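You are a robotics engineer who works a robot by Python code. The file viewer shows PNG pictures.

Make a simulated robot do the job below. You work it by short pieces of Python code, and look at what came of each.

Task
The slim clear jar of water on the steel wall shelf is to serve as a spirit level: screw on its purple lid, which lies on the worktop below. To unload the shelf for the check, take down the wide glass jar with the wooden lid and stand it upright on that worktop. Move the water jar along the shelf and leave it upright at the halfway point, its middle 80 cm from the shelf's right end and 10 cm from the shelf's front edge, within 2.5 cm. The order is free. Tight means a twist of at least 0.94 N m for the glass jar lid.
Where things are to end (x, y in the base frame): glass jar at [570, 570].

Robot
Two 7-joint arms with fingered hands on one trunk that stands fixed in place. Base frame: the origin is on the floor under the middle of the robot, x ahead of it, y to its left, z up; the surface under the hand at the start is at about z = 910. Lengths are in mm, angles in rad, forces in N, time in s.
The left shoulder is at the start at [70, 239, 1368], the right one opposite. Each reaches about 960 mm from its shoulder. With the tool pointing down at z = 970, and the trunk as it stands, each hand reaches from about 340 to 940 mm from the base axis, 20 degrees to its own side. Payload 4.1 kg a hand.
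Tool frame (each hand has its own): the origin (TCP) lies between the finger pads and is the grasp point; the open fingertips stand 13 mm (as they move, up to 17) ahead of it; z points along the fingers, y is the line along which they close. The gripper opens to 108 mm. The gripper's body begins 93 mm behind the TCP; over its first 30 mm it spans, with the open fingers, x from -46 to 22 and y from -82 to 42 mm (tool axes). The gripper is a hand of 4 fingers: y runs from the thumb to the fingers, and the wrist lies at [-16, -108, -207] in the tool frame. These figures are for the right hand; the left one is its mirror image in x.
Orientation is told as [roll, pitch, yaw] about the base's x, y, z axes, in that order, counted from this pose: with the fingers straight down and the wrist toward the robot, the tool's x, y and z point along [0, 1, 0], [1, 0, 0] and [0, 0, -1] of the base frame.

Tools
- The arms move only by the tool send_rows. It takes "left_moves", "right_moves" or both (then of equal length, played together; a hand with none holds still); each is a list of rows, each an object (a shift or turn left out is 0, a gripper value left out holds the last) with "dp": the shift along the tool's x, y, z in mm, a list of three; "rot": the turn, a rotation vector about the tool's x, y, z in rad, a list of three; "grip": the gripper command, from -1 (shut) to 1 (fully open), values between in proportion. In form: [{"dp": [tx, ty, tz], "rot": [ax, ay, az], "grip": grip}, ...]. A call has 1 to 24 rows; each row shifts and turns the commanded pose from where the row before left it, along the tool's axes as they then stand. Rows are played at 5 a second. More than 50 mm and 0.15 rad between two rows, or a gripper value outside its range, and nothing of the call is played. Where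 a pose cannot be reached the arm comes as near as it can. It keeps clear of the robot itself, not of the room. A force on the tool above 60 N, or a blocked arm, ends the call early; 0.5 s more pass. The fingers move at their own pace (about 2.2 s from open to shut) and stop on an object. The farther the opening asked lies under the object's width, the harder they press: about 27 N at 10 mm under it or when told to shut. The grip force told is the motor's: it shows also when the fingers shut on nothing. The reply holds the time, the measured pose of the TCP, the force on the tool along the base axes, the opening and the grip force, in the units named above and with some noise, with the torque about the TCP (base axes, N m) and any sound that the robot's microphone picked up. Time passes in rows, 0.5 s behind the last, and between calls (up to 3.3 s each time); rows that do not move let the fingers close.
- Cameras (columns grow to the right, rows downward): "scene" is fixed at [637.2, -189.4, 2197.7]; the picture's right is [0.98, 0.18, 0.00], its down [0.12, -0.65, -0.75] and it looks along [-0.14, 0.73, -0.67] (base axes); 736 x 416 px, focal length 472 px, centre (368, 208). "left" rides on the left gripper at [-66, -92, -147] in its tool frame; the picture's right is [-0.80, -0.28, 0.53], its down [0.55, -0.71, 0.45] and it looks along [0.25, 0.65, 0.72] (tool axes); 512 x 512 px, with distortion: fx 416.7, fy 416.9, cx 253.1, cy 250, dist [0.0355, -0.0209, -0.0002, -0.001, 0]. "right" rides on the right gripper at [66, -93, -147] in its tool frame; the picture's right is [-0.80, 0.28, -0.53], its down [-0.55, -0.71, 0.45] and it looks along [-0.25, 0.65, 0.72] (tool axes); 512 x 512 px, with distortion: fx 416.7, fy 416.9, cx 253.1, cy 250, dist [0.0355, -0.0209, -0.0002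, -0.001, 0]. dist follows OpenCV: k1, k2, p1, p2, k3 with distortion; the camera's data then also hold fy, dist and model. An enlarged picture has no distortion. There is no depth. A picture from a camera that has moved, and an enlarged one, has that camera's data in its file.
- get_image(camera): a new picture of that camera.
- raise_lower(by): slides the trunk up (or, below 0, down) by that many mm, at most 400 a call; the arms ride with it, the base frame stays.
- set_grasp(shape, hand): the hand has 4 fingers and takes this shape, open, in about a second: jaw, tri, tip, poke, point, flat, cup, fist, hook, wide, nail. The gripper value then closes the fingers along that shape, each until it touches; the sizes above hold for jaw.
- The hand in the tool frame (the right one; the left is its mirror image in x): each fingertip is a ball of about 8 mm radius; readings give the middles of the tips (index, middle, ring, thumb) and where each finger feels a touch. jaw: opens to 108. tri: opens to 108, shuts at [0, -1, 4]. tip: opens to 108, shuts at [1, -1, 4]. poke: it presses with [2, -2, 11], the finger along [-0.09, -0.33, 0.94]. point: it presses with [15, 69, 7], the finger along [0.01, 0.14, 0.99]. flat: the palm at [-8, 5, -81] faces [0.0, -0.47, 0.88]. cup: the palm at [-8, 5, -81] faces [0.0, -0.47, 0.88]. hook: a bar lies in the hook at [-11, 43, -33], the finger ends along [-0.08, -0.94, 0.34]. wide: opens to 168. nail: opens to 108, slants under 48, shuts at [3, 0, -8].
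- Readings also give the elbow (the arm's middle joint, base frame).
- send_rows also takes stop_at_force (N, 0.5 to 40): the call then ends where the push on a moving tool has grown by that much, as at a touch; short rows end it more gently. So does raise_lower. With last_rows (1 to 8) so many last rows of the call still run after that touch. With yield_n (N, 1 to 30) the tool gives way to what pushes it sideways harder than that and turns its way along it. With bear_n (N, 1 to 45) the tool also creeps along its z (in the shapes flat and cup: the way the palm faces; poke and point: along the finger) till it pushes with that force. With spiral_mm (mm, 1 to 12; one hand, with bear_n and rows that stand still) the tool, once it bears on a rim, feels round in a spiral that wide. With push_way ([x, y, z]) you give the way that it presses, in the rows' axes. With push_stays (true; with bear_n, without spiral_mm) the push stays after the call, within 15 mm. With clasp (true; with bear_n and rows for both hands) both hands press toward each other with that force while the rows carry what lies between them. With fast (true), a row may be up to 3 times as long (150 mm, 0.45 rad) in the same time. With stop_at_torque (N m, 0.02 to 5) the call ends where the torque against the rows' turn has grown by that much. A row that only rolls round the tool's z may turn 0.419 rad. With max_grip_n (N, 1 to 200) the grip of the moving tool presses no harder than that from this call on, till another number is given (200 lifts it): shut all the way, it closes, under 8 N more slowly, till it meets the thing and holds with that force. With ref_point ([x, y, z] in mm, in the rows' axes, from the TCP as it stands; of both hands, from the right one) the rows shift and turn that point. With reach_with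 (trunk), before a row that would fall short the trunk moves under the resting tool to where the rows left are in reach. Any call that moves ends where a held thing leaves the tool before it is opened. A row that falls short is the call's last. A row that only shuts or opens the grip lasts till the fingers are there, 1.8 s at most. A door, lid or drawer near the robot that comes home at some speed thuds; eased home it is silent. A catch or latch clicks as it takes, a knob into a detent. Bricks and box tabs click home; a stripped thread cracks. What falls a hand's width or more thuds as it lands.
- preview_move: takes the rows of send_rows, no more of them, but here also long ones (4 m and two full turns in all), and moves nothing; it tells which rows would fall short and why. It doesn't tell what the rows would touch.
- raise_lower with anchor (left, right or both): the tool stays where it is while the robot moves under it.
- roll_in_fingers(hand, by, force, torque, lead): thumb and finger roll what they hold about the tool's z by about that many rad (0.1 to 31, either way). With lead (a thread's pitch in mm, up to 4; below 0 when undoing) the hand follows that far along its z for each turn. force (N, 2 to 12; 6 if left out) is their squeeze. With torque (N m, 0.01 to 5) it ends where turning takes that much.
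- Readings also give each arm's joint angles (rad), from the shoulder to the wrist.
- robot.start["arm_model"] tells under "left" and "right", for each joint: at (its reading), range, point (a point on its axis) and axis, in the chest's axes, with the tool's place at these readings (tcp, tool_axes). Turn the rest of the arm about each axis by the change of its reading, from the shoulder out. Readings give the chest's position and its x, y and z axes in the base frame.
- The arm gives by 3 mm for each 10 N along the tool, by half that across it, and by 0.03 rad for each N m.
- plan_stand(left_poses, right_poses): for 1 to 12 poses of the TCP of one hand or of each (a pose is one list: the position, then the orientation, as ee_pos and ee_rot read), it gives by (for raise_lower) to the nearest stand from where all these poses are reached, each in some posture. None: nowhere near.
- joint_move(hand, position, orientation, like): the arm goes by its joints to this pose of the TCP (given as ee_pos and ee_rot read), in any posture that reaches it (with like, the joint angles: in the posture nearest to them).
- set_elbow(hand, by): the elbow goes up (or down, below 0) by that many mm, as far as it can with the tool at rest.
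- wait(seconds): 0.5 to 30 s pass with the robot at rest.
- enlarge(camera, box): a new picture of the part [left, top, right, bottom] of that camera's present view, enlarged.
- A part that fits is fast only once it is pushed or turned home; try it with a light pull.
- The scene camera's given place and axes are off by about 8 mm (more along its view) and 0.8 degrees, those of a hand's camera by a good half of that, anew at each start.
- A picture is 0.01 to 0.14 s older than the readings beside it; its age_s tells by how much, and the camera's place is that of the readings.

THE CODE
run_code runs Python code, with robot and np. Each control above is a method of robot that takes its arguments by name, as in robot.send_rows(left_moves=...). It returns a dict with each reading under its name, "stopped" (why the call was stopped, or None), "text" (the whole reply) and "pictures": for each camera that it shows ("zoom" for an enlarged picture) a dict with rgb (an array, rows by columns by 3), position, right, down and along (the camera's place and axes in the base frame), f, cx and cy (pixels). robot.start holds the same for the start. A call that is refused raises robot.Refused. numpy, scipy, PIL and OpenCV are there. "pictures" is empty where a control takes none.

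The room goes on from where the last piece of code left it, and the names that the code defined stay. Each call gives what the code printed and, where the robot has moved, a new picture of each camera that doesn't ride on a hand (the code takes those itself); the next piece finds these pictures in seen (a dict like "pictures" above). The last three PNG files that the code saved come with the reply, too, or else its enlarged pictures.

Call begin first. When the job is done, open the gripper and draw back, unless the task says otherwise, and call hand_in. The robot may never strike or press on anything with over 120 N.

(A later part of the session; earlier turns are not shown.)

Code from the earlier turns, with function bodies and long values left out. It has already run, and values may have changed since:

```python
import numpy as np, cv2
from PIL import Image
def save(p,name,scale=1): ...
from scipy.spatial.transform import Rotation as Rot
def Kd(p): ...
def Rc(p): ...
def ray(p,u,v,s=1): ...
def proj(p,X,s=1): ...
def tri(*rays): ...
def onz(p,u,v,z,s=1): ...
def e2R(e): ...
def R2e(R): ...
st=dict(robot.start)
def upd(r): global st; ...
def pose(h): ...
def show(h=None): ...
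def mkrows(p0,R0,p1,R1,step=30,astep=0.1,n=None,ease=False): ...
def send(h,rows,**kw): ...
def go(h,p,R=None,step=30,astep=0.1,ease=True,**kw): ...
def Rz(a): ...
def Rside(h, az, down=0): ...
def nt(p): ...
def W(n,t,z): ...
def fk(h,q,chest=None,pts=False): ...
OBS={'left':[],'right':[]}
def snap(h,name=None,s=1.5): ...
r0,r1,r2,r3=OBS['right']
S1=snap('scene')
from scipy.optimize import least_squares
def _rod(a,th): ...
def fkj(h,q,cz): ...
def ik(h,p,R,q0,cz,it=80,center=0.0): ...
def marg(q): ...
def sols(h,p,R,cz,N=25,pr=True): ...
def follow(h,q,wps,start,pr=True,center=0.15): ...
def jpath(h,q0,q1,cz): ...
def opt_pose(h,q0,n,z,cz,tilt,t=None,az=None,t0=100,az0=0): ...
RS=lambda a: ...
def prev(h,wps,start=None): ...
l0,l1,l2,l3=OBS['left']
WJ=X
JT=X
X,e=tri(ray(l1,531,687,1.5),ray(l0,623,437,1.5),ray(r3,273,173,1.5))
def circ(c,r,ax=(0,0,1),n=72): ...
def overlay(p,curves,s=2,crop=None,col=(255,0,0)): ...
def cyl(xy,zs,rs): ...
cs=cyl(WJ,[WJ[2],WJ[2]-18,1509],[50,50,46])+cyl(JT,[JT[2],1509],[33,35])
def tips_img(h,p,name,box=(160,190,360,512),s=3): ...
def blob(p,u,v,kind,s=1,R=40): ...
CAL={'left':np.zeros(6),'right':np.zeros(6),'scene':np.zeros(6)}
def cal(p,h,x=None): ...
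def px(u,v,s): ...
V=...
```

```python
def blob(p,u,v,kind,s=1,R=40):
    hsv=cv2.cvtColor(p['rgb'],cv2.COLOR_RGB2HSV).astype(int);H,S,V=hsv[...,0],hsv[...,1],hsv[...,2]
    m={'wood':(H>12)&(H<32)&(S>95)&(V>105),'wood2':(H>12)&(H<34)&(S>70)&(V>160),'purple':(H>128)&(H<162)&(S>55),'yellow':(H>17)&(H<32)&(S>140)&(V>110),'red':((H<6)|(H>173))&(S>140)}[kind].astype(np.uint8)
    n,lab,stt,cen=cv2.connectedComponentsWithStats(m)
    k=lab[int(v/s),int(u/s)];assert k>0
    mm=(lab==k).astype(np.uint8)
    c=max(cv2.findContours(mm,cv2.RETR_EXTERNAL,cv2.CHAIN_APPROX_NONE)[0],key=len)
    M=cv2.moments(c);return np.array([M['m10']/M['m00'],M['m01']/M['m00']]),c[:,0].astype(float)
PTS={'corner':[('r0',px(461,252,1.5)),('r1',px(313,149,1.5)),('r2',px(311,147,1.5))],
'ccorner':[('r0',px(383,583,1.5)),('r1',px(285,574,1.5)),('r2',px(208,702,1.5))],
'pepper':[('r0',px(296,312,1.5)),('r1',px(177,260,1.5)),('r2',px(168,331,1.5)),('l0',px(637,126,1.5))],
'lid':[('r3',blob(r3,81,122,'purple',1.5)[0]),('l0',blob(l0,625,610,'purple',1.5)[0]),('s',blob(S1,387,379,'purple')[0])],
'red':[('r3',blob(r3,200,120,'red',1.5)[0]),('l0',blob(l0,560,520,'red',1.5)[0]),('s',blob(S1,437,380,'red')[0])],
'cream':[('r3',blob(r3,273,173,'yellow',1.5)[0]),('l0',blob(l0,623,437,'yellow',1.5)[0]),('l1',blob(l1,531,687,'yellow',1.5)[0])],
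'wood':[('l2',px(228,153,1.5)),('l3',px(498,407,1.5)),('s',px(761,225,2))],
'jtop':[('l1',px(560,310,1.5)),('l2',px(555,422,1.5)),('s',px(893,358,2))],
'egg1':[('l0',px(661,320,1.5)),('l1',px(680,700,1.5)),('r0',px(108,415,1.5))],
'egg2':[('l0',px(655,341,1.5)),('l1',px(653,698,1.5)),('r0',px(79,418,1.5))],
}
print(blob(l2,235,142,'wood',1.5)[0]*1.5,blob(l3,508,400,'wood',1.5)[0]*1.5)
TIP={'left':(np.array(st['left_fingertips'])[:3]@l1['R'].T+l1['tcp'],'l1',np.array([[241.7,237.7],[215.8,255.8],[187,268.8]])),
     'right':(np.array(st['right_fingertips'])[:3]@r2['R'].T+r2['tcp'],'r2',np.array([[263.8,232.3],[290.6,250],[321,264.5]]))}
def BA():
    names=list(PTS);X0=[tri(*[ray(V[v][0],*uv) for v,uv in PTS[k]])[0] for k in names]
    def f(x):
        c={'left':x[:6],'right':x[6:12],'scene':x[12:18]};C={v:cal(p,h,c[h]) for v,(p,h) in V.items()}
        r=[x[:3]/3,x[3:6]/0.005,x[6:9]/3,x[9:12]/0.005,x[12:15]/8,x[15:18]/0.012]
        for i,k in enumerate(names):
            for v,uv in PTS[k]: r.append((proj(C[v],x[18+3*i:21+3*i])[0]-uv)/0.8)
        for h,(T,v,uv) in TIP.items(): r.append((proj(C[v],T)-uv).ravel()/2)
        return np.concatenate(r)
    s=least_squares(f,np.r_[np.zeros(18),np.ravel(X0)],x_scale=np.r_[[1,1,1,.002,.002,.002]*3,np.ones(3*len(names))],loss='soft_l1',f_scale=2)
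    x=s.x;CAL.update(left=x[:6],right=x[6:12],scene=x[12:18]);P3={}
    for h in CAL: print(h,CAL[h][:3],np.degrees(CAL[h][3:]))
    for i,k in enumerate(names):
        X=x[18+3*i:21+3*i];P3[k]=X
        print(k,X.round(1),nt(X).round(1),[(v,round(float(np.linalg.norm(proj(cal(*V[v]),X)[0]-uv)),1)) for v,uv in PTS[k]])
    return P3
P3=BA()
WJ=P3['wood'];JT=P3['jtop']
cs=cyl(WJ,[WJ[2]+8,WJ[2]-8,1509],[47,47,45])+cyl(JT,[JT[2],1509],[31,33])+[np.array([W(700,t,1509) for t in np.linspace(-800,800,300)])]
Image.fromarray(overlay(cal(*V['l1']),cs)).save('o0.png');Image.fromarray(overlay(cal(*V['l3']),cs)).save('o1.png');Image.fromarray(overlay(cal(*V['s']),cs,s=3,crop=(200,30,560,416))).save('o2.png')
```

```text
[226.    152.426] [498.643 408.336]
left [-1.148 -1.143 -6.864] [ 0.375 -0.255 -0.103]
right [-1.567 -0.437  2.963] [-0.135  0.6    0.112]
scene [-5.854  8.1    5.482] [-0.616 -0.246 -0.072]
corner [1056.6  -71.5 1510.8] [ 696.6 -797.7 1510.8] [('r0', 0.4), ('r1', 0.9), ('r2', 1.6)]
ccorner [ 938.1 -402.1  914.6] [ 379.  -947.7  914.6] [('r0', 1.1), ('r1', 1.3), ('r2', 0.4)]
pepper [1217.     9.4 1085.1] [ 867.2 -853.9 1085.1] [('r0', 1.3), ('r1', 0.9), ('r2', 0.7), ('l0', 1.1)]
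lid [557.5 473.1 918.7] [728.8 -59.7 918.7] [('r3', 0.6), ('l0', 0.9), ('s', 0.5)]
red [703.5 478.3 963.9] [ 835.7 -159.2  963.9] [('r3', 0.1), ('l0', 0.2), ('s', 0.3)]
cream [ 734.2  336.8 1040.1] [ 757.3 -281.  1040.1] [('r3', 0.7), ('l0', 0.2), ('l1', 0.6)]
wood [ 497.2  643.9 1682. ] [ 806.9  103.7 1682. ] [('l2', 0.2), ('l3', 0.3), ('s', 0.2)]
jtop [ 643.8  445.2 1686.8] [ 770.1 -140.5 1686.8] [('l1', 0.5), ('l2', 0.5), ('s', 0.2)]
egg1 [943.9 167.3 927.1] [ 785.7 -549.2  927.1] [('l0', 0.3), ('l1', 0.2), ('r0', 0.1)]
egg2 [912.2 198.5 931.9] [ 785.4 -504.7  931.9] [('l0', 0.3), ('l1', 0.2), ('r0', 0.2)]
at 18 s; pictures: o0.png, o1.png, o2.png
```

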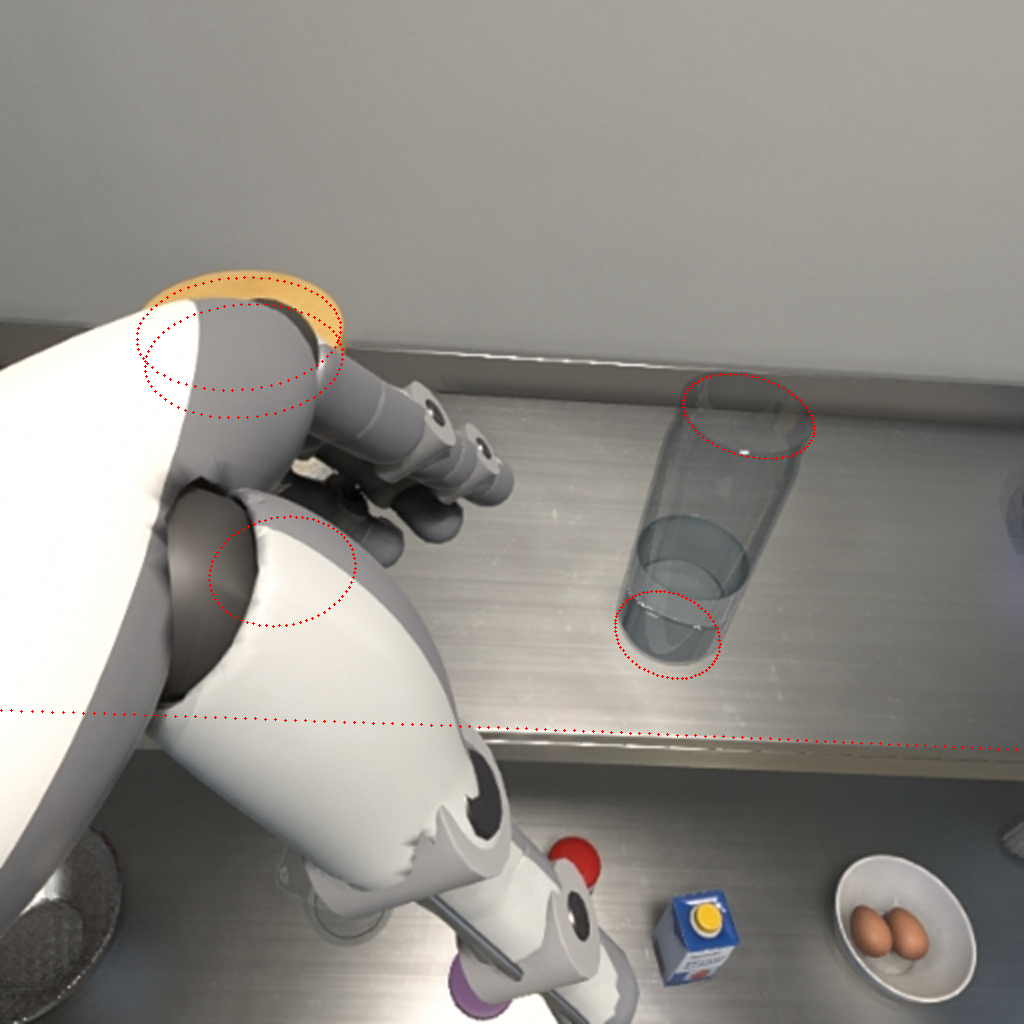

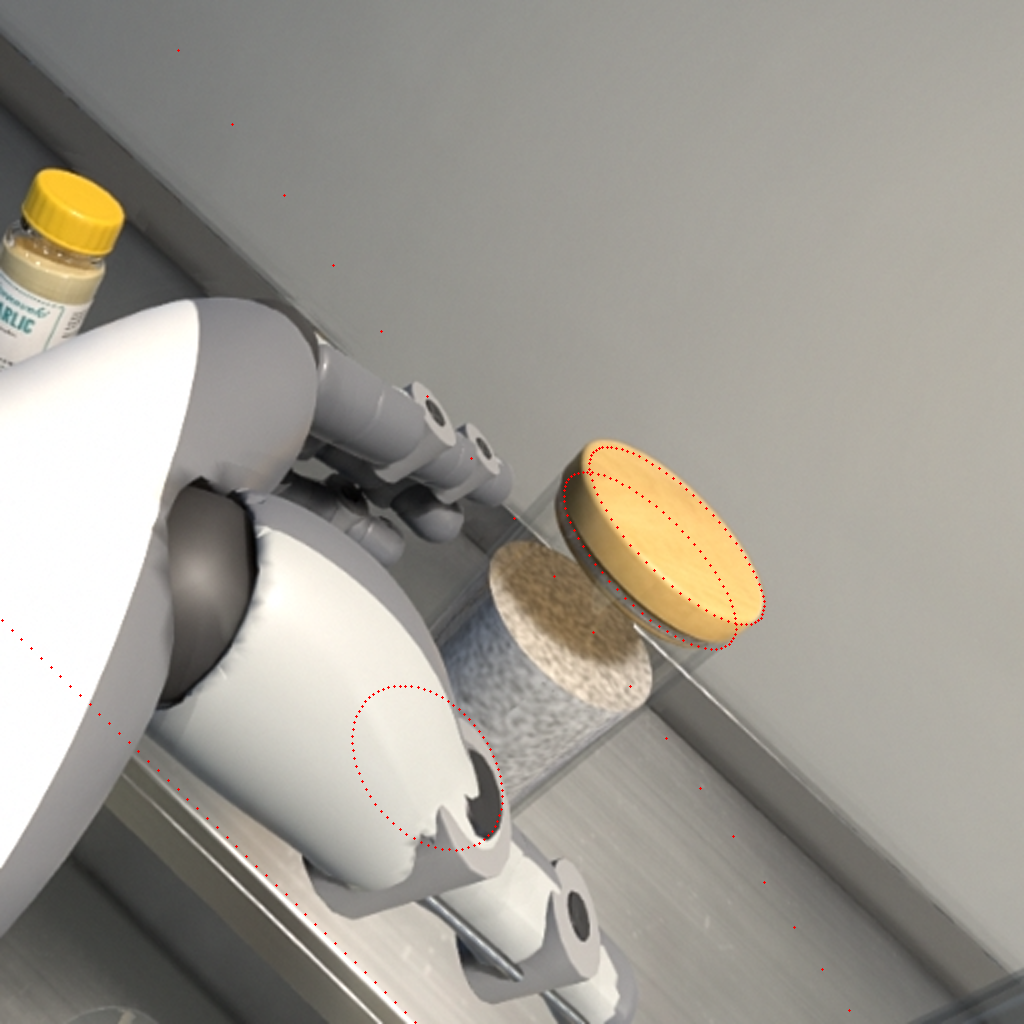

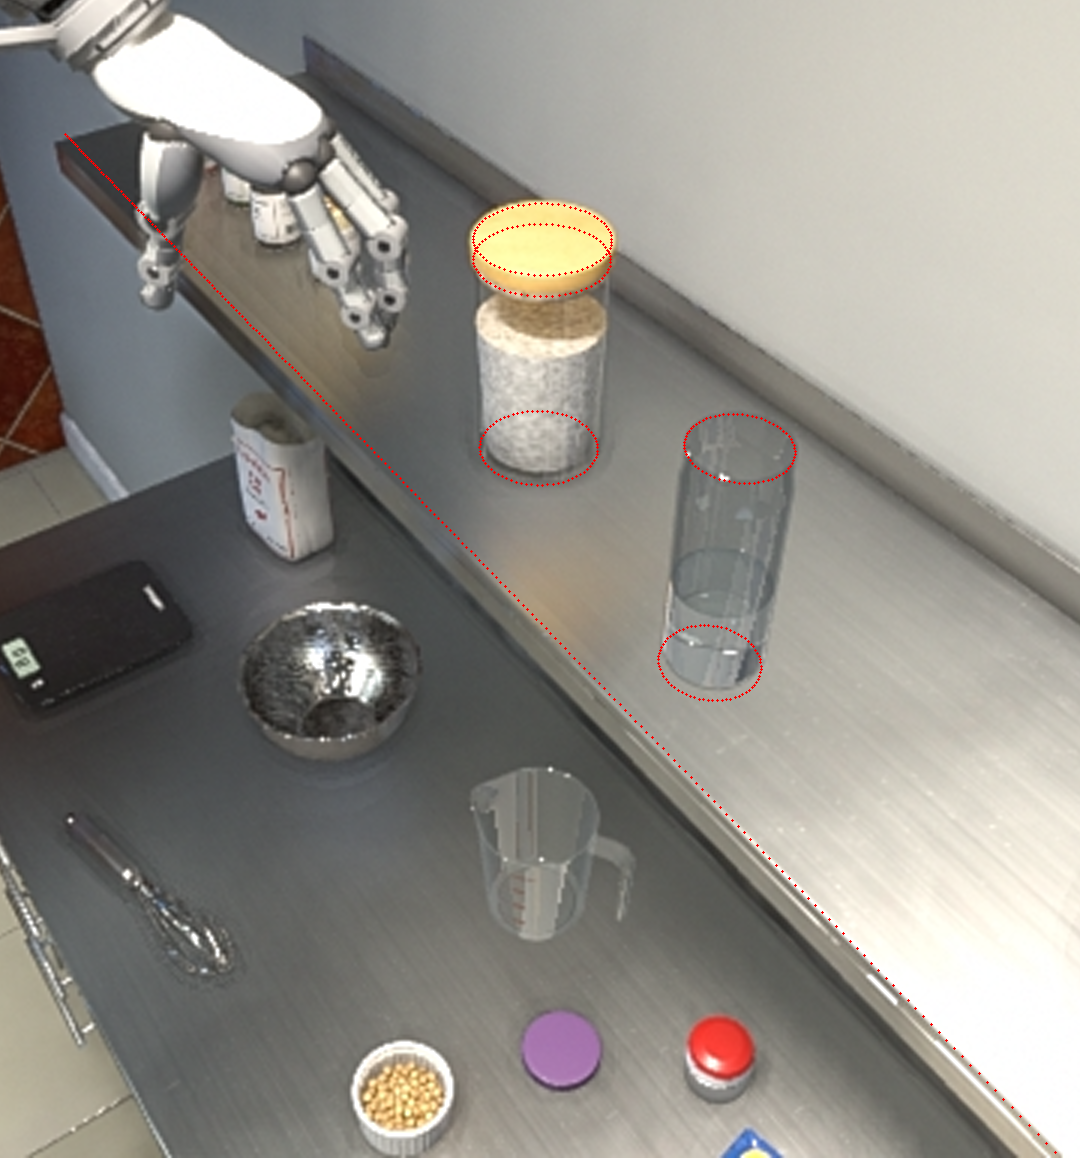

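```python
X,e=tri(ray(cal(l3,'left'),58,147,1.5),ray(cal(seen['scene'],'scene'),310,87));print('garlic',X,nt(X),e)
az=-0.3;Rg=Rside('left',az,0.2)
dv=np.array([np.cos(az+0.15),np.sin(az+0.15),0])
pg=np.array([WJ[0],WJ[1],1608.]);ppre=pg-125*dv+[0,0,10]
print(nt(ppre),prev('left',[(ppre,Rg),(pg,Rg)]))
r=upd(robot.set_grasp(shape='wide',hand='left'));print(r['left_fingertips'],r['left_gripper_width'])
go('left',ppre,Rg,step=25);show('left')
p=snap('left');Image.fromarray(overlay(cal(p,'left'),cs)).save('o0.png');l4=p
```

```text
garlic [ 284.022  847.408 1613.017] [ 800.042  398.374 1613.017] [0.8, 0.8]
[ 732.713  204.288 1618.   ] every row is in reach
[[-8.7, 90.8, -17.4], [9.8, 90.1, -18.2], [27.5, 90.3, -20.7], [9.8, -90.8, -15.5]] 165.0
left pos [ 372.7  664.  1620.2] rot [-1.375 -0.005  1.277] F [ 0.6  0.3 -0.3] T [-0.01  0.    0.01] w 167.7 gf 0.0 
   q [ 0.182  1.321  1.236  2.065  1.098 -1.702  1.742] elb [ 115.6  614.1 1302.8]
t 21.1 chest [2.5, 0.8, 1364.3] stopped None
at 21 s; pictures: scene, o0.png
```

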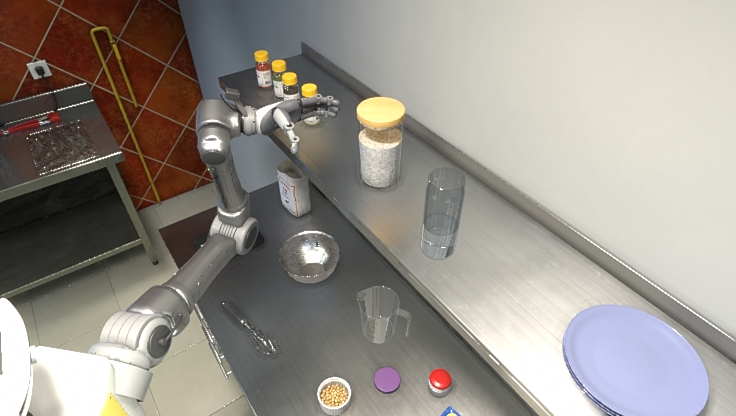

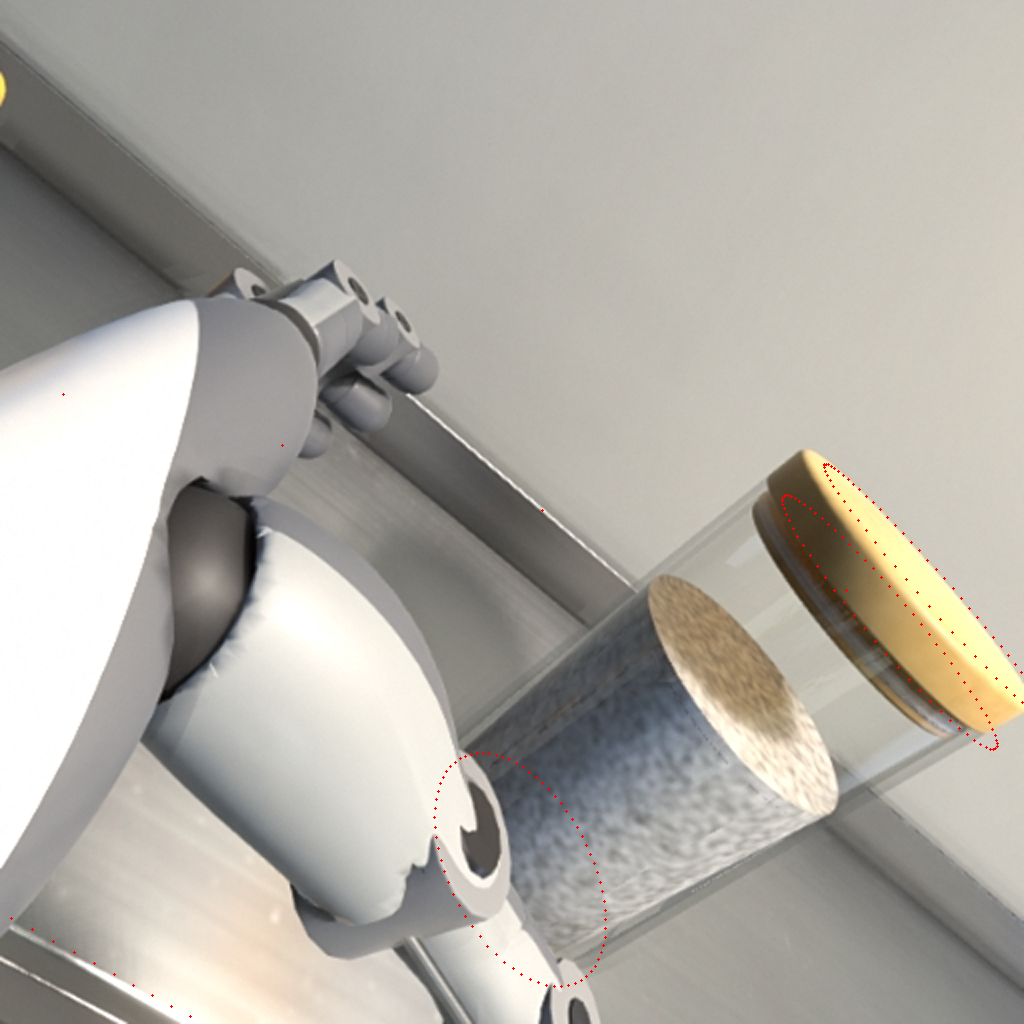

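```python
def fitcyl(obs,x0,r0,fixr=False):
    RR=[ray(p,u,v,s) for p,s,pts in obs for u,v in pts]
    def f(x):
        out=[]
        for o,r in RR:
            d=r[:2]/np.linalg.norm(r[:2]);w=x[:2]-o[:2]
            out.append(abs(d[0]*w[1]-d[1]*w[0])-(r0 if fixr else x[2]))
        return np.array(out)
    s=least_squares(f,[x0[0],x0[1],r0]);print('cyl',s.x.round(1),nt([*s.x[:2],0]).round(1),'res',s.fun.round(1));return s.x
x=fitcyl([(cal(l4,'left'),2,[(785,463),(1005,721)]),(cal(l3,'left'),2,[(575,457),(748,625)]),(cal(l2,'left'),2,[(196,130),(397,278)]),(cal(S1,'scene'),3,[(469+600,245+90),(615+600,245+90)])],WJ,48)
x=fitcyl([(cal(l4,'left'),2,[(700,535),(560,657),(900,776),(650,930)]),(cal(l3,'left'),2,[(530,505),(690,672),(560,778)]),(cal(l2,'left'),2,[(160,220),(365,325)])],WJ,48)
```

```text
cyl [498.3 648.6  49.2] [811.  106.2   0. ] res [ 1.6 -2.2 -0.6  0.4 -2.3  1.7  2.5 -1.1]
cyl [503.5 650.5  48.6] [816. 104.   0.] res [ 0.9 -1.9 -0.9  0.8  2.5  0.1 -0.2 -1.5  0.3]
at 21 s; pictures: none, as the robot has not moved
```

```python
WJ=np.array([500,649,1682.])
pg=np.array([WJ[0],WJ[1],1606.])+6*Rg[:,2]
go('left',pg-45*dv+[0,0,3],Rg,step=15)
go('left',pg,Rg,step=5,ease=False,stop_at_force=3);show('left')
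p=snap('left','l.png')
z=robot.enlarge(camera='scene',box=[290,70,450,210])['pictures']['zoom'];save(z,'z1.png')
```

```text
left pos [ 505.8  647.3 1605.9] rot [-1.37   0.004  1.268] F [-0.8 -0.1  0.2] T [ 0.02 -0.02  0.02] w 167.7 gf 0.1 
   q [ 0.236  1.349  0.808  1.995  0.929 -1.407  1.897] elb [ 136.6  613.9 1318.5]
t 25.6 chest [4.2, 0.6, 1370.6] stopped None
at 26 s; pictures: scene, l.png, z1.png
```

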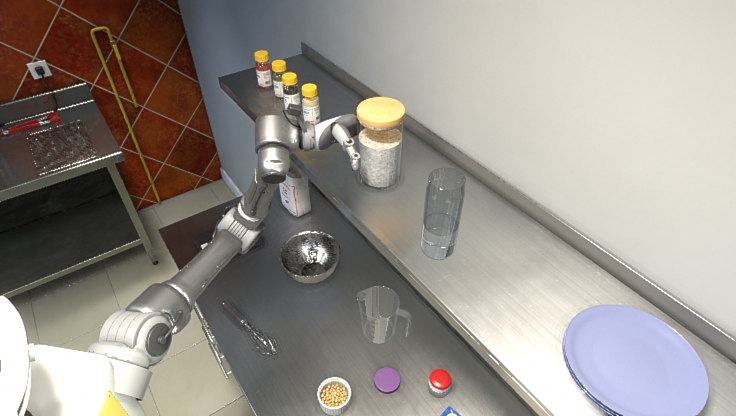

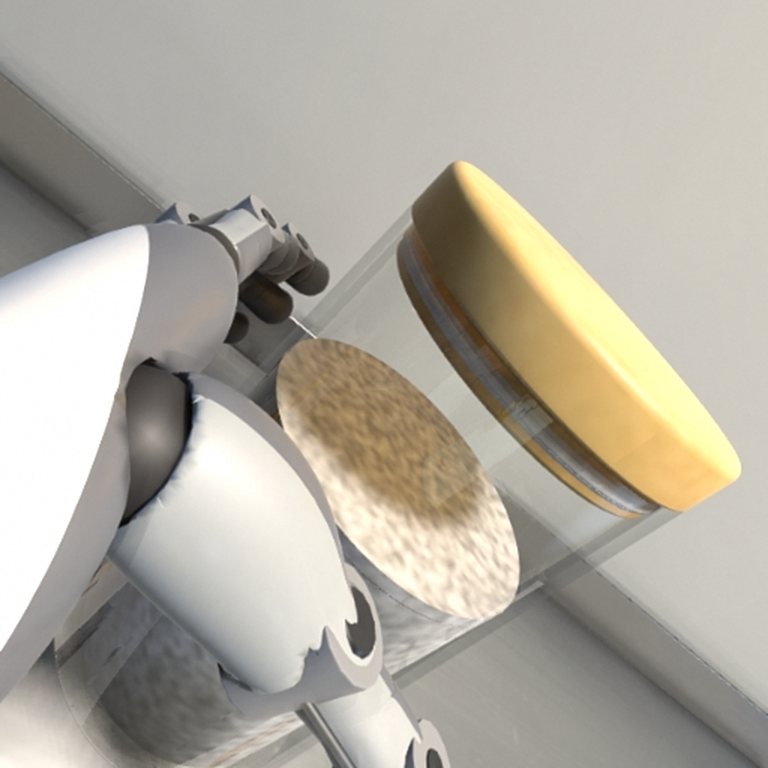

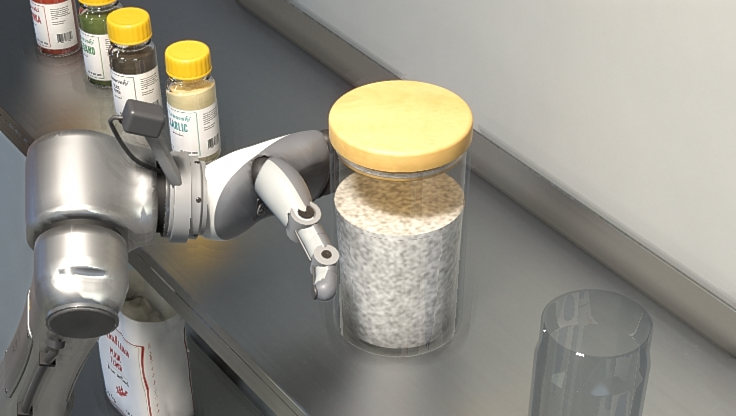

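```python
l5=p
x=fitcyl([(cal(l5,'left'),1.5,[(435,187),(715,488),(370,252),(600,562)]),(cal(l4,'left'),2,[(785,463),(1005,721),(700,535),(900,776)])],WJ,48)
r=send('left',[{'grip':0.4},{},{}]);print(r['text'])
```

```text
cyl [499.3 650.7  48.5] [813.2 107.1   0. ] res [-0.3 -0.2  0.3  0.2  0.5  0.7 -0.5 -0.7]
time: 27.4
left_ee_pos: [505.4, 647.0, 1605.9]
left_ee_rot: [-1.37, 0.004, 1.268]
left_wrist_force: [0.2, 1.0, 0.9]
left_mean force: [0.25, 0.11, 0.03]
left_ft_torque: [0.01, -0.02, -0.02]
left_gripper_width: 117.8
left_grip_force: 0.1
left_shape: wide
left_fingertips: [[-8.8, 65.7, 1.3], [10.1, 65.3, 1.8], [26.7, 68.1, -1.8], [8.3, -65.9, -1.6]]
left_joint angles: [0.236, 1.349, 0.808, 1.997, 0.929, -1.407, 1.899]
left_elbow: [137.1, 614.2, 1319.3]
right_ee_pos: [479.6, -152.3, 1397.6]
right_ee_rot: [0.0, -0.001, 0.898]
right_wrist_force: [0.3, 0.0, -0.5]
right_mean force: [0.19, 0.01, -0.13]
right_ft_torque: [0.01, -0.01, 0.0]
right_gripper_width: 107.7
right_grip_force: 0.1
right_shape: jaw
right_fingertips: [[9.3, 60.7, 4.4], [-9.8, 62.1, 4.5], [-28.1, 61.9, 0.3], [-7.1, -61.9, 2.0]]
right_joint angles: [1.885, 1.491, -1.25, 2.37, 1.908, -1.018, 0.483]
right_elbow: [251.6, -539.8, 1557.4]
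left joints allow a turn about the tool's z of: [4.363, -2.094]
trunk travel left (down, up): [-875.0, 65.0]
chest position: [4.0, 0.5, 1370.6]
chest axes: [[1.0, 0.0, -0.0026], [0.0, 1.0, -0.001], [0.0026, 0.001, 1.0]]
at 27 s; pictures: scene
```

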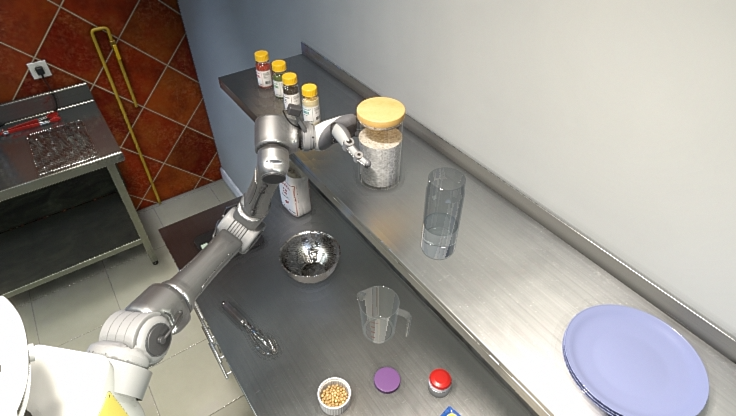

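```python
WJ=np.array([499.5,650.3,1682.])
pg=np.array([WJ[0],WJ[1],1606.])+4*Rg[:,2]
go('left',pg,Rg)
r=send('left',[{'grip':0.25},{'grip':0.15},{'grip':-1},{},{}]);print(r['text'].split('right_ee_pos')[0])
p=snap('left','l.png')
```

```text
time: 29.8
left_ee_pos: [502.2, 649.4, 1605.2]
left_ee_rot: [-1.373, 0.003, 1.267]
left_wrist_force: [-2.6, 0.5, -1.0]
left_mean force: [-0.67, 1.68, 0.47]
left_ft_torque: [-0.16, 0.07, -0.04]
left_gripper_width: 106.1
left_grip_force: 10.3
left_shape: wide
left_fingertips: [[-9.3, 59.8, 4.3], [10.3, 54.7, 4.9], [27.0, 53.8, 0.7], [6.1, -58.3, 3.2]]
left_touch: [[-9.6, 48.5, -12.3], -, [26.6, 48.2, -0.3], [4.0, -48.1, -17.1]]
left_joint angles: [0.232, 1.342, 0.82, 1.997, 0.929, -1.407, 1.887]
left_elbow: [134.7, 614.5, 1317.8]
at 30 s; pictures: scene, l.png
```

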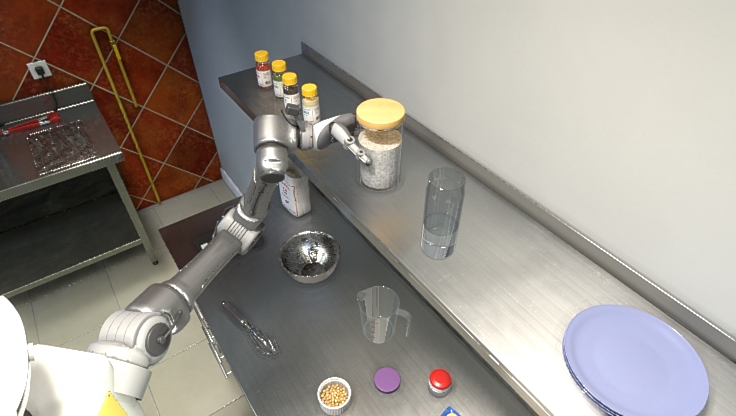

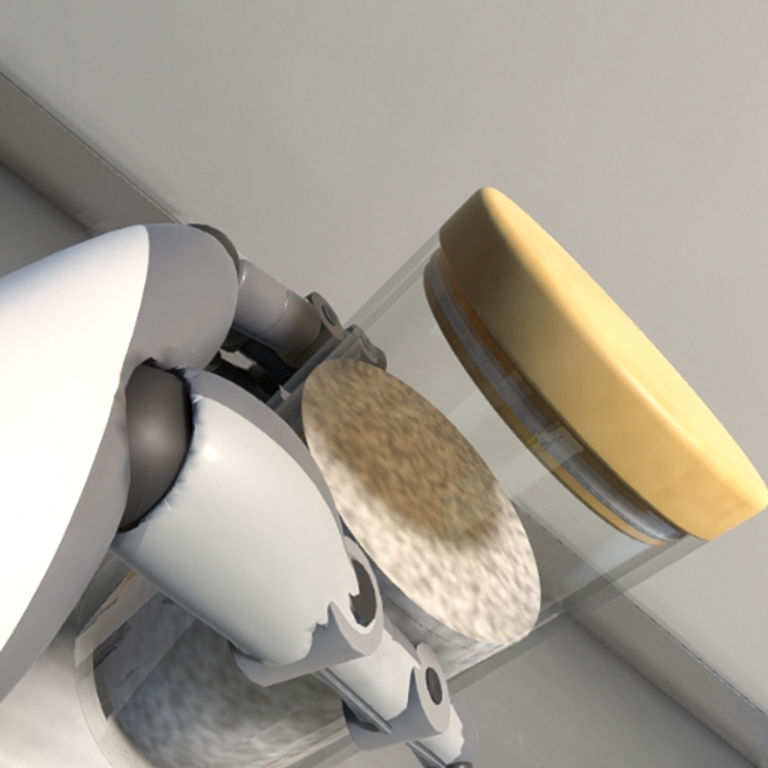

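```python
def rd(r,h): print('\n'.join(l for l in r['text'].split('\n') if not l.startswith('right' if h=='left' else 'left') and not l.startswith(('trunk','chest axes'))))
r=upd(robot.wait(seconds=1.5));rd(r,'left')
```

```text
time: 31.3
left_ee_pos: [502.5, 649.8, 1605.2]
left_ee_rot: [-1.374, 0.0, 1.269]
left_wrist_force: [-1.9, 0.5, 0.3]
left_mean force: [-1.96, 0.7, 0.23]
left_ft_torque: [-0.24, 0.0, 0.01]
left_gripper_width: 105.6
left_grip_force: 21.8
left_shape: wide
left_fingertips: [[-9.1, 59.2, 3.8], [10.1, 53.2, 5.1], [26.7, 52.9, 0.6], [7.6, -57.2, 3.1]]
left_touch: [[-9.2, 46.4, -11.9], [10.2, 47.3, 4.5], [27.1, 47.1, -0.4], [5.3, -49.8, -13.9]]
left_joint angles: [0.232, 1.342, 0.819, 1.997, 0.927, -1.407, 1.888]
left_elbow: [134.7, 614.5, 1317.8]
chest position: [3.5, 1.6, 1369.5]
at 31 s; pictures: scene
```

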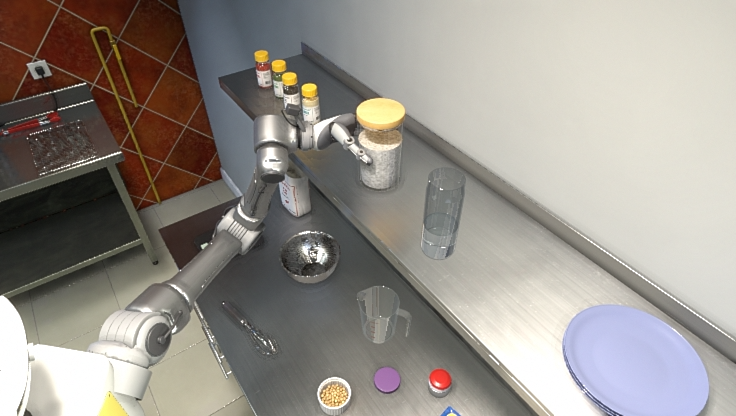

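```python
pa=snap('left')
go('left',pg+[0,0,12],Rg,step=3,ease=False)
r=upd(robot.wait(seconds=1.5));rd(r,'left')
pb=snap('left')
Image.fromarray(np.hstack([pa['rgb'],pb['rgb']])).save('ab.png')
```

```text
time: 35.1
left_ee_pos: [503.4, 648.4, 1615.6]
left_ee_rot: [-1.37, -0.001, 1.278]
left_wrist_force: [0.7, -0.8, -10.6]
left_mean force: [-0.04, -0.09, -10.52]
left_ft_torque: [0.02, -0.01, 0.01]
left_gripper_width: 105.6
left_grip_force: 27.1
left_shape: wide
left_fingertips: [[-9.2, 58.0, 4.6], [10.1, 52.5, 5.4], [26.8, 52.1, -0.4], [7.7, -57.4, 2.8]]
left_touch: [[-9.0, 45.2, -12.3], [9.3, 46.4, 3.8], [27.0, 47.2, -0.2], [6.2, -50.8, -11.8]]
left_joint angles: [0.25, 1.375, 0.806, 1.984, 0.932, -1.417, 1.904]
left_elbow: [137.9, 618.2, 1329.1]
chest position: [4.9, 3.1, 1370.6]
at 35 s; pictures: scene, ab.png
```

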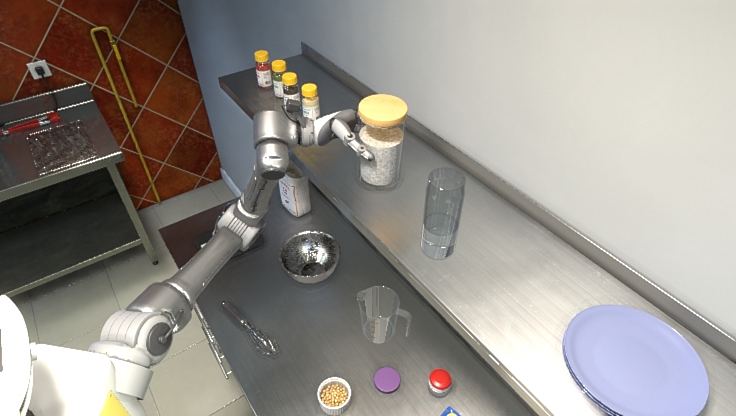

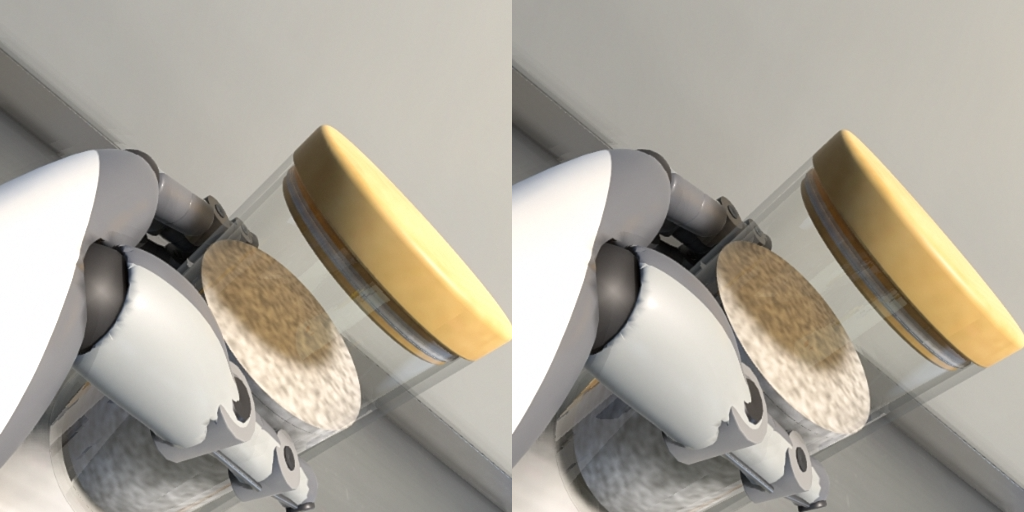

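```python
r=upd(robot.wait(seconds=5));pc=snap('left')
print(blob(pb,400,240,'wood')[0],blob(pc,400,240,'wood')[0],blob(pa,400,240,'wood')[0],r['left_touch'],r['left_grip_force'])
path=[(pg+[0,0,28],Rg),(W(690,90,1635),RS(-0.5)),(W(580,-80,1635),RS(-0.85)),(W(570,-250,1560),RS(-1.1)),(W(570,-280,1270),RS(-1.1)),(W(620,-50,1170),RS(-0.8)),(W(650,220,1100),RS(-0.4)),(W(650,220,1000),RS(-0.3))]
print(prev('left',path))
follow('left',st['left_joint angles'],[(p,R,1368) for p,R in path],(*pose('left'),1368),center=0.5);
Sc=cal(seen['scene'],'scene');Sc=cal(S1,'scene')
for nm,uv,z in[('jug base',(379,330),912),('jug rim',(380,301),1035),('jug spout',(358,294),1035),('jug handle',(410,316),1020),('chick',(334,393),955),('bowl',(310,254),980),('whisk head',(268,347),935),('whisk end',(224,304),920),('scale',(230,240),925)]:
    X=onz(Sc,*uv,z);print(nm,X.round(),nt(X).round())
```

```text
[411.645 271.23 ] [412.515 272.022] [407.372 268.549] [[-10.6, 44.6, -12.9], [9.3, 45.9, 4.5], [26.8, 46.3, -0.5], [5.5, -50.3, -9.2]] 27.3
every row is in reach
   [ 815.  103. 1633.] [ 0.13  1.47  0.85  1.93  1.   -1.32  1.95] minmarg 0.56 err 0 elb [ 518.  360. 1356.] wr [ 623.  235. 1658.]
   [ 690.   90. 1635.] [-0.14  1.44  1.25  2.18  1.3  -1.39  2.  ] minmarg 0.33 err 0 elb [ 483.  397. 1349.] wr [ 528.  257. 1660.]
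   [ 580.  -80. 1635.] [-0.04  1.63  1.    2.37  1.39 -1.1   2.27] minmarg 0.15 err 0 elb [ 499.  377. 1419.] wr [ 485.  133. 1660.]
   [ 570. -250. 1560.] [-0.62  2.04  0.88  2.24  0.65 -0.36  2.9 ] minmarg 0.10 err 0 elb [ 497.  317. 1542.] wr [ 531.  -21. 1585.]
   [ 570. -280. 1270.] [-1.15  2.27  0.98  2.22 -0.68 -0.86  3.  ] minmarg 0.00 err 484 elb [ 539.  233. 1535.] wr [ 477.  -74. 1419.]
   [ 620.  -50. 1170.] [-0.59  1.01  0.06  2.19 -0.63 -0.17  3.  ] minmarg 0.00 err 471 elb [ 341.  443. 1201.] wr [ 515.  158. 1195.]
   [ 650.  220. 1100.] [-0.94  0.6   0.46  2.15  0.71  0.    1.59] minmarg 0.18 err 0 elb [ 148.  458. 1189.] wr [ 472.  370. 1125.]
   [ 650.  220. 1000.] [-0.8   0.44  0.35  1.98  0.67  0.06  1.45] minmarg 0.26 err 0 elb [ 135.  407. 1122.] wr [ 458.  352. 1025.]
jug base [507. 634. 912.] [807.  90. 912.]
jug rim [ 505.  654. 1035.] [ 819.  105. 1035.]
jug spout [ 435.  667. 1035.] [ 779.  164. 1035.]
jug handle [ 599.  628. 1020.] [ 868.   21. 1020.]
chick [425. 389. 955.] [576. -25. 955.]
bowl [230. 844. 980.] [759. 434. 980.]
whisk head [194. 500. 935.] [491. 216. 935.]
whisk end [ -6. 632. 920.] [443. 451. 920.]
scale [-99. 903. 925.] [569. 709. 925.]
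at 40 s; pictures: scene
```

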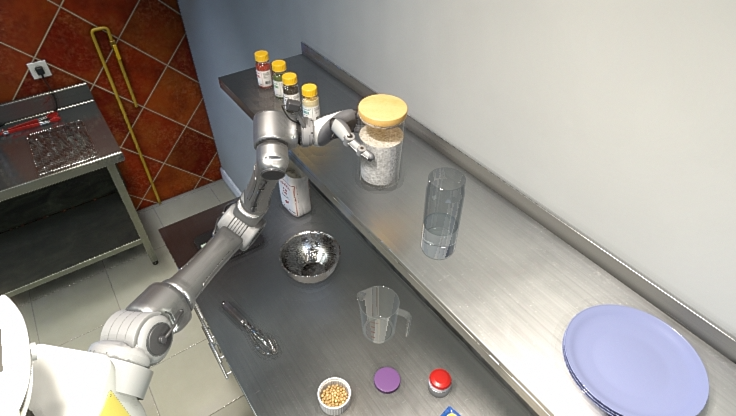

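```python
for i in range(2):
    r=upd(robot.wait(seconds=4));pc=snap('left')
    print(blob(pc,400,240,'wood')[0],r['left_touch'],r['left_fingertips'],r['left_grip_force'])
```

```text
[411.721 272.165] [[-10.0, 45.0, -14.0], [9.5, 45.6, 4.9], [26.5, 46.9, 0.8], [6.4, -51.4, -7.6]] [[-9.2, 58.0, 4.6], [8.7, 51.4, 5.7], [26.8, 51.9, 1.4], [6.7, -55.8, 3.8]] 26.6
[411.893 272.148] [[-9.6, 45.2, -13.5], [9.8, 46.0, 4.6], [27.0, 47.3, 1.0], [6.7, -51.0, -6.8]] [[-9.2, 58.0, 4.6], [8.7, 51.4, 5.7], [26.8, 51.9, 1.4], [6.4, -55.4, 1.9]] 27.4
at 48 s; pictures: scene
```

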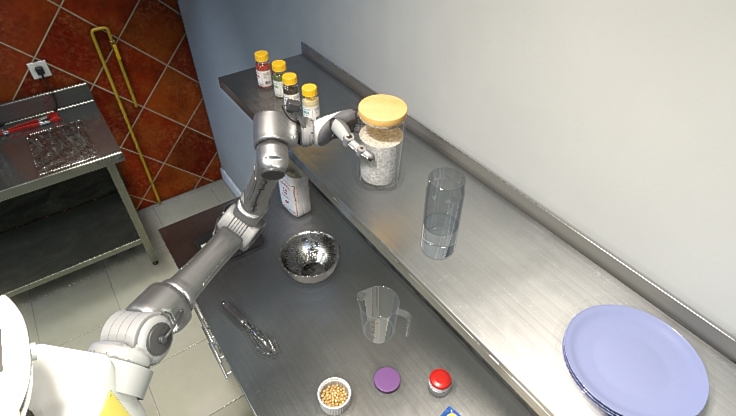

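```python
def gopath(h,wps,step=20,astep=0.06,**kw):
    p0,R0=pose(h);rows=[]
    for p,R in wps:
        rows+=mkrows(p0,R0,p,R,step,astep,ease=True);p0,R0=np.array(p,float),R
    r=send(h,rows,**kw);p2,R2=pose(h)
    print('err',(p2-p0).round(1),round(np.linalg.norm(Rot.from_matrix(R2.T@R0).as_rotvec()),3));return r
for p,R in path[:3]:
    r=go('left',p,R,step=15,astep=0.05)
show('left');pc=snap('left','l.png');print(blob(pc,400,240,'wood')[0],r['left_touch'])
path2=[(W(570,-280,1560),RS(-1.1)),(W(570,-320,1270),RS(-1.1)),(W(620,-50,1170),RS(-0.8)),(W(650,220,1100),RS(-0.4)),(W(650,220,1000),RS(-0.3))]
print(prev('left',path2))
```

```text
left pos [ 465.7  354.3 1635.9] rot [-1.374  0.005  0.719] F [ -0.4   0.2 -10.9] T [-0.03  0.03  0.01] w 100.1 gf 26.9 
   q [ 0.435  1.497  0.707  2.389  1.379 -1.346  2.238] elb [ 152.8  615.5 1385. ]
t 55.5 chest [3.3, 1.5, 1369.7] stopped None
[428.578 295.785] [[-9.6, 44.6, -9.4], [8.7, 47.0, 5.4], [27.2, 48.0, 1.0], [6.3, -50.3, -4.2]]
every row is in reach
at 56 s; pictures: scene, l.png
```

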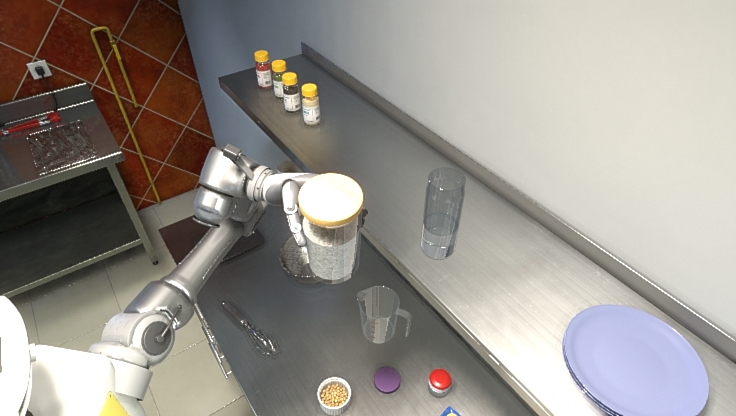

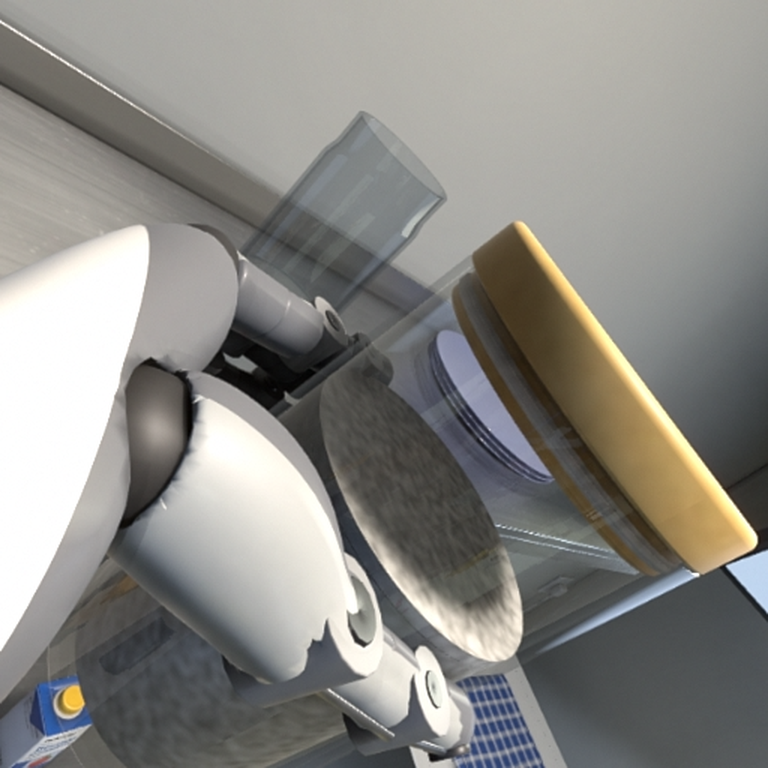

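```python
def fitaxis(obs,c0,r):
    RR=[(ray(p,u,v,s),rr) for p,s,pts in obs for u,v,rr in pts]
    def f(x):
        a=np.array([x[2],x[3],1.]);a/=np.linalg.norm(a);c=np.array([x[0],x[1],c0[2]]);out=[]
        for (o,d),rr in RR:
            n=np.cross(a,d);n/=np.linalg.norm(n);out.append(abs((c-o)@n)-rr)
        return np.array(out)
    s=least_squares(f,[c0[0],c0[1],0,0]);print('axis',s.x.round(3),'res',s.fun.round(1));return s.x
zs=robot.enlarge(camera='scene',box=[270,160,400,300])['pictures']['zoom'];save(zs,'z1.png')
save(pc,'l.png',2)
```

```text
at 56 s; pictures: z1.png, l.png
```

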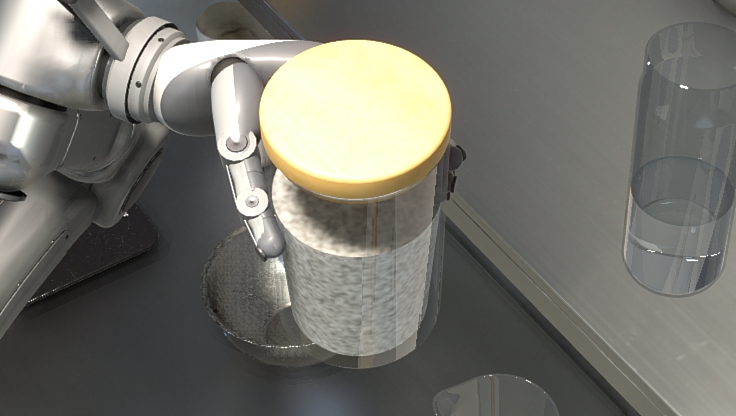

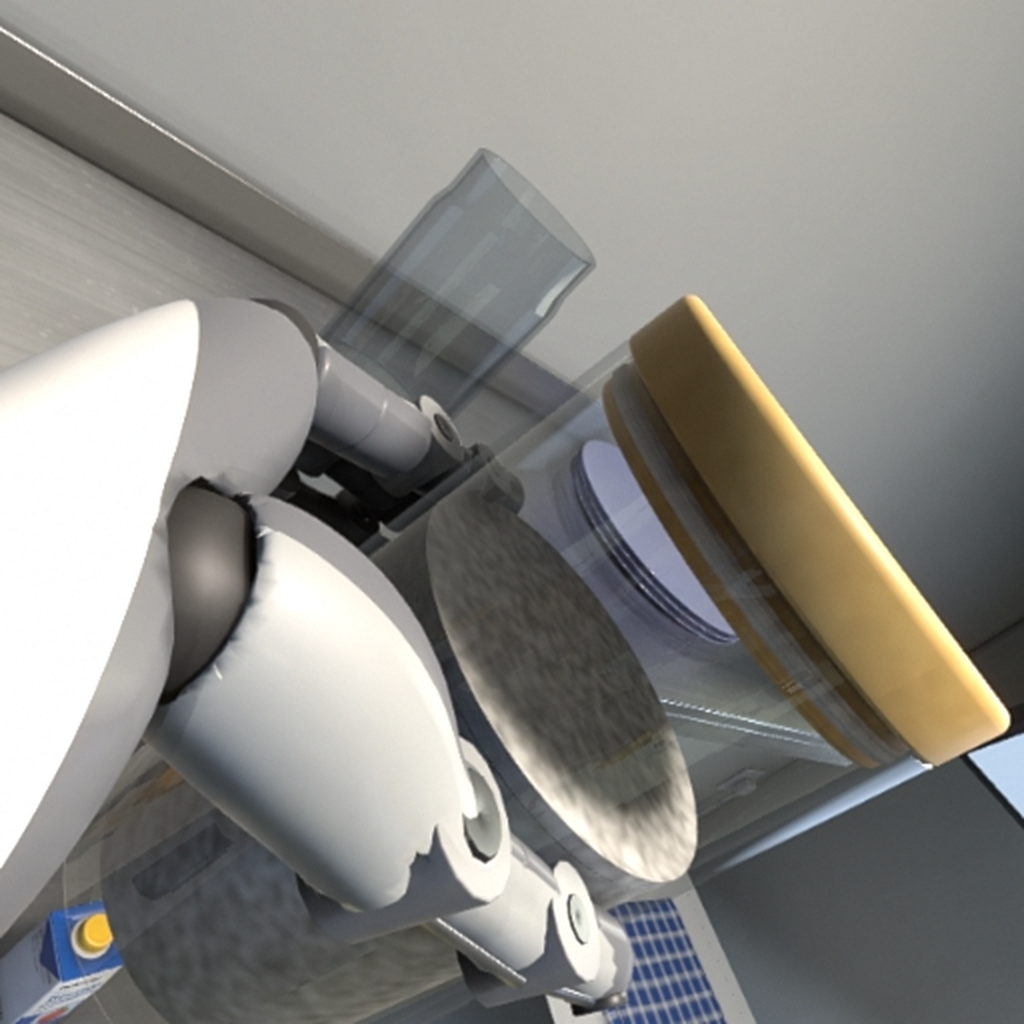

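```python
p,R=pose('left')
x=fitaxis([(cal(pc,'left'),2,[(660,316,49.5),(970,752,49.5),(600,365,48.5),(390,525,48.5),(900,788,48.5),(700,884,48.5)]),(cal(zs,'scene'),1,[(260,120,49.5),(453,115,49.5),(439,300,48.5)])],p,48.5)
a=np.array([x[2],x[3],1]);a/=np.linalg.norm(a)
print('centre in tool',R.T@(np.array([x[0],x[1],p[2]])-p),'axis in tool',R.T@a,'tilt deg',np.degrees(np.arccos(a[2])))
```

```text
axis [465.867 347.138   0.071  -0.122] res [ 0.9  0.6  1.3  0.9  1.9  1.7 -0.4  1.5  0.5]
centre in tool [-1.053 -4.591  5.398] axis in tool [-0.998 -0.031 -0.059] tilt deg 8.025420349012775
at 56 s; pictures: none, as the robot has not moved
```

```python
a_t=R.T@a
def upright(Rw,a_t):
    v=Rw@a_t;ax=np.cross(v,[0,0,1]);s=np.linalg.norm(ax)
    return Rot.from_rotvec(ax/s*np.arcsin(s)).as_matrix()@Rw if s>1e-6 else Rw
Rb=upright(RS(-0.35),a_t);pb_=W(795,85,1635)
print(prev('left',[(W(690,70,1640),upright(RS(-0.55),a_t)),(pb_,Rb)]))
gopath('left',[(W(690,70,1640),upright(RS(-0.55),a_t)),(pb_,Rb)],step=18,astep=0.05)
show('left');print(st['left_touch'])
pc=snap('left','l.png',2)
zs=robot.enlarge(camera='scene',box=[320,80,450,220])['pictures']['zoom'];save(zs,'z1.png')
```

```text
every row is in reach
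err [0.9 0.6 1.8] 0.003
left pos [ 502.9  622.9 1636.8] rot [-1.512  0.028  1.22 ] F [  0.8   0.4 -10.5] T [ 0.06 -0.01 -0.01] w 100.0 gf 26.9 
   q [ 0.286  1.325  0.808  2.049  0.922 -1.367  2.004] elb [ 149.   611.3 1316.2]
t 60.2 chest [4.8, 3.5, 1371.9] stopped None
[[-9.7, 45.0, -10.4], [9.1, 46.6, 6.4], [26.3, 47.9, 0.8], [6.6, -50.1, -2.2]]
at 60 s; pictures: scene, l.png, z1.png
```

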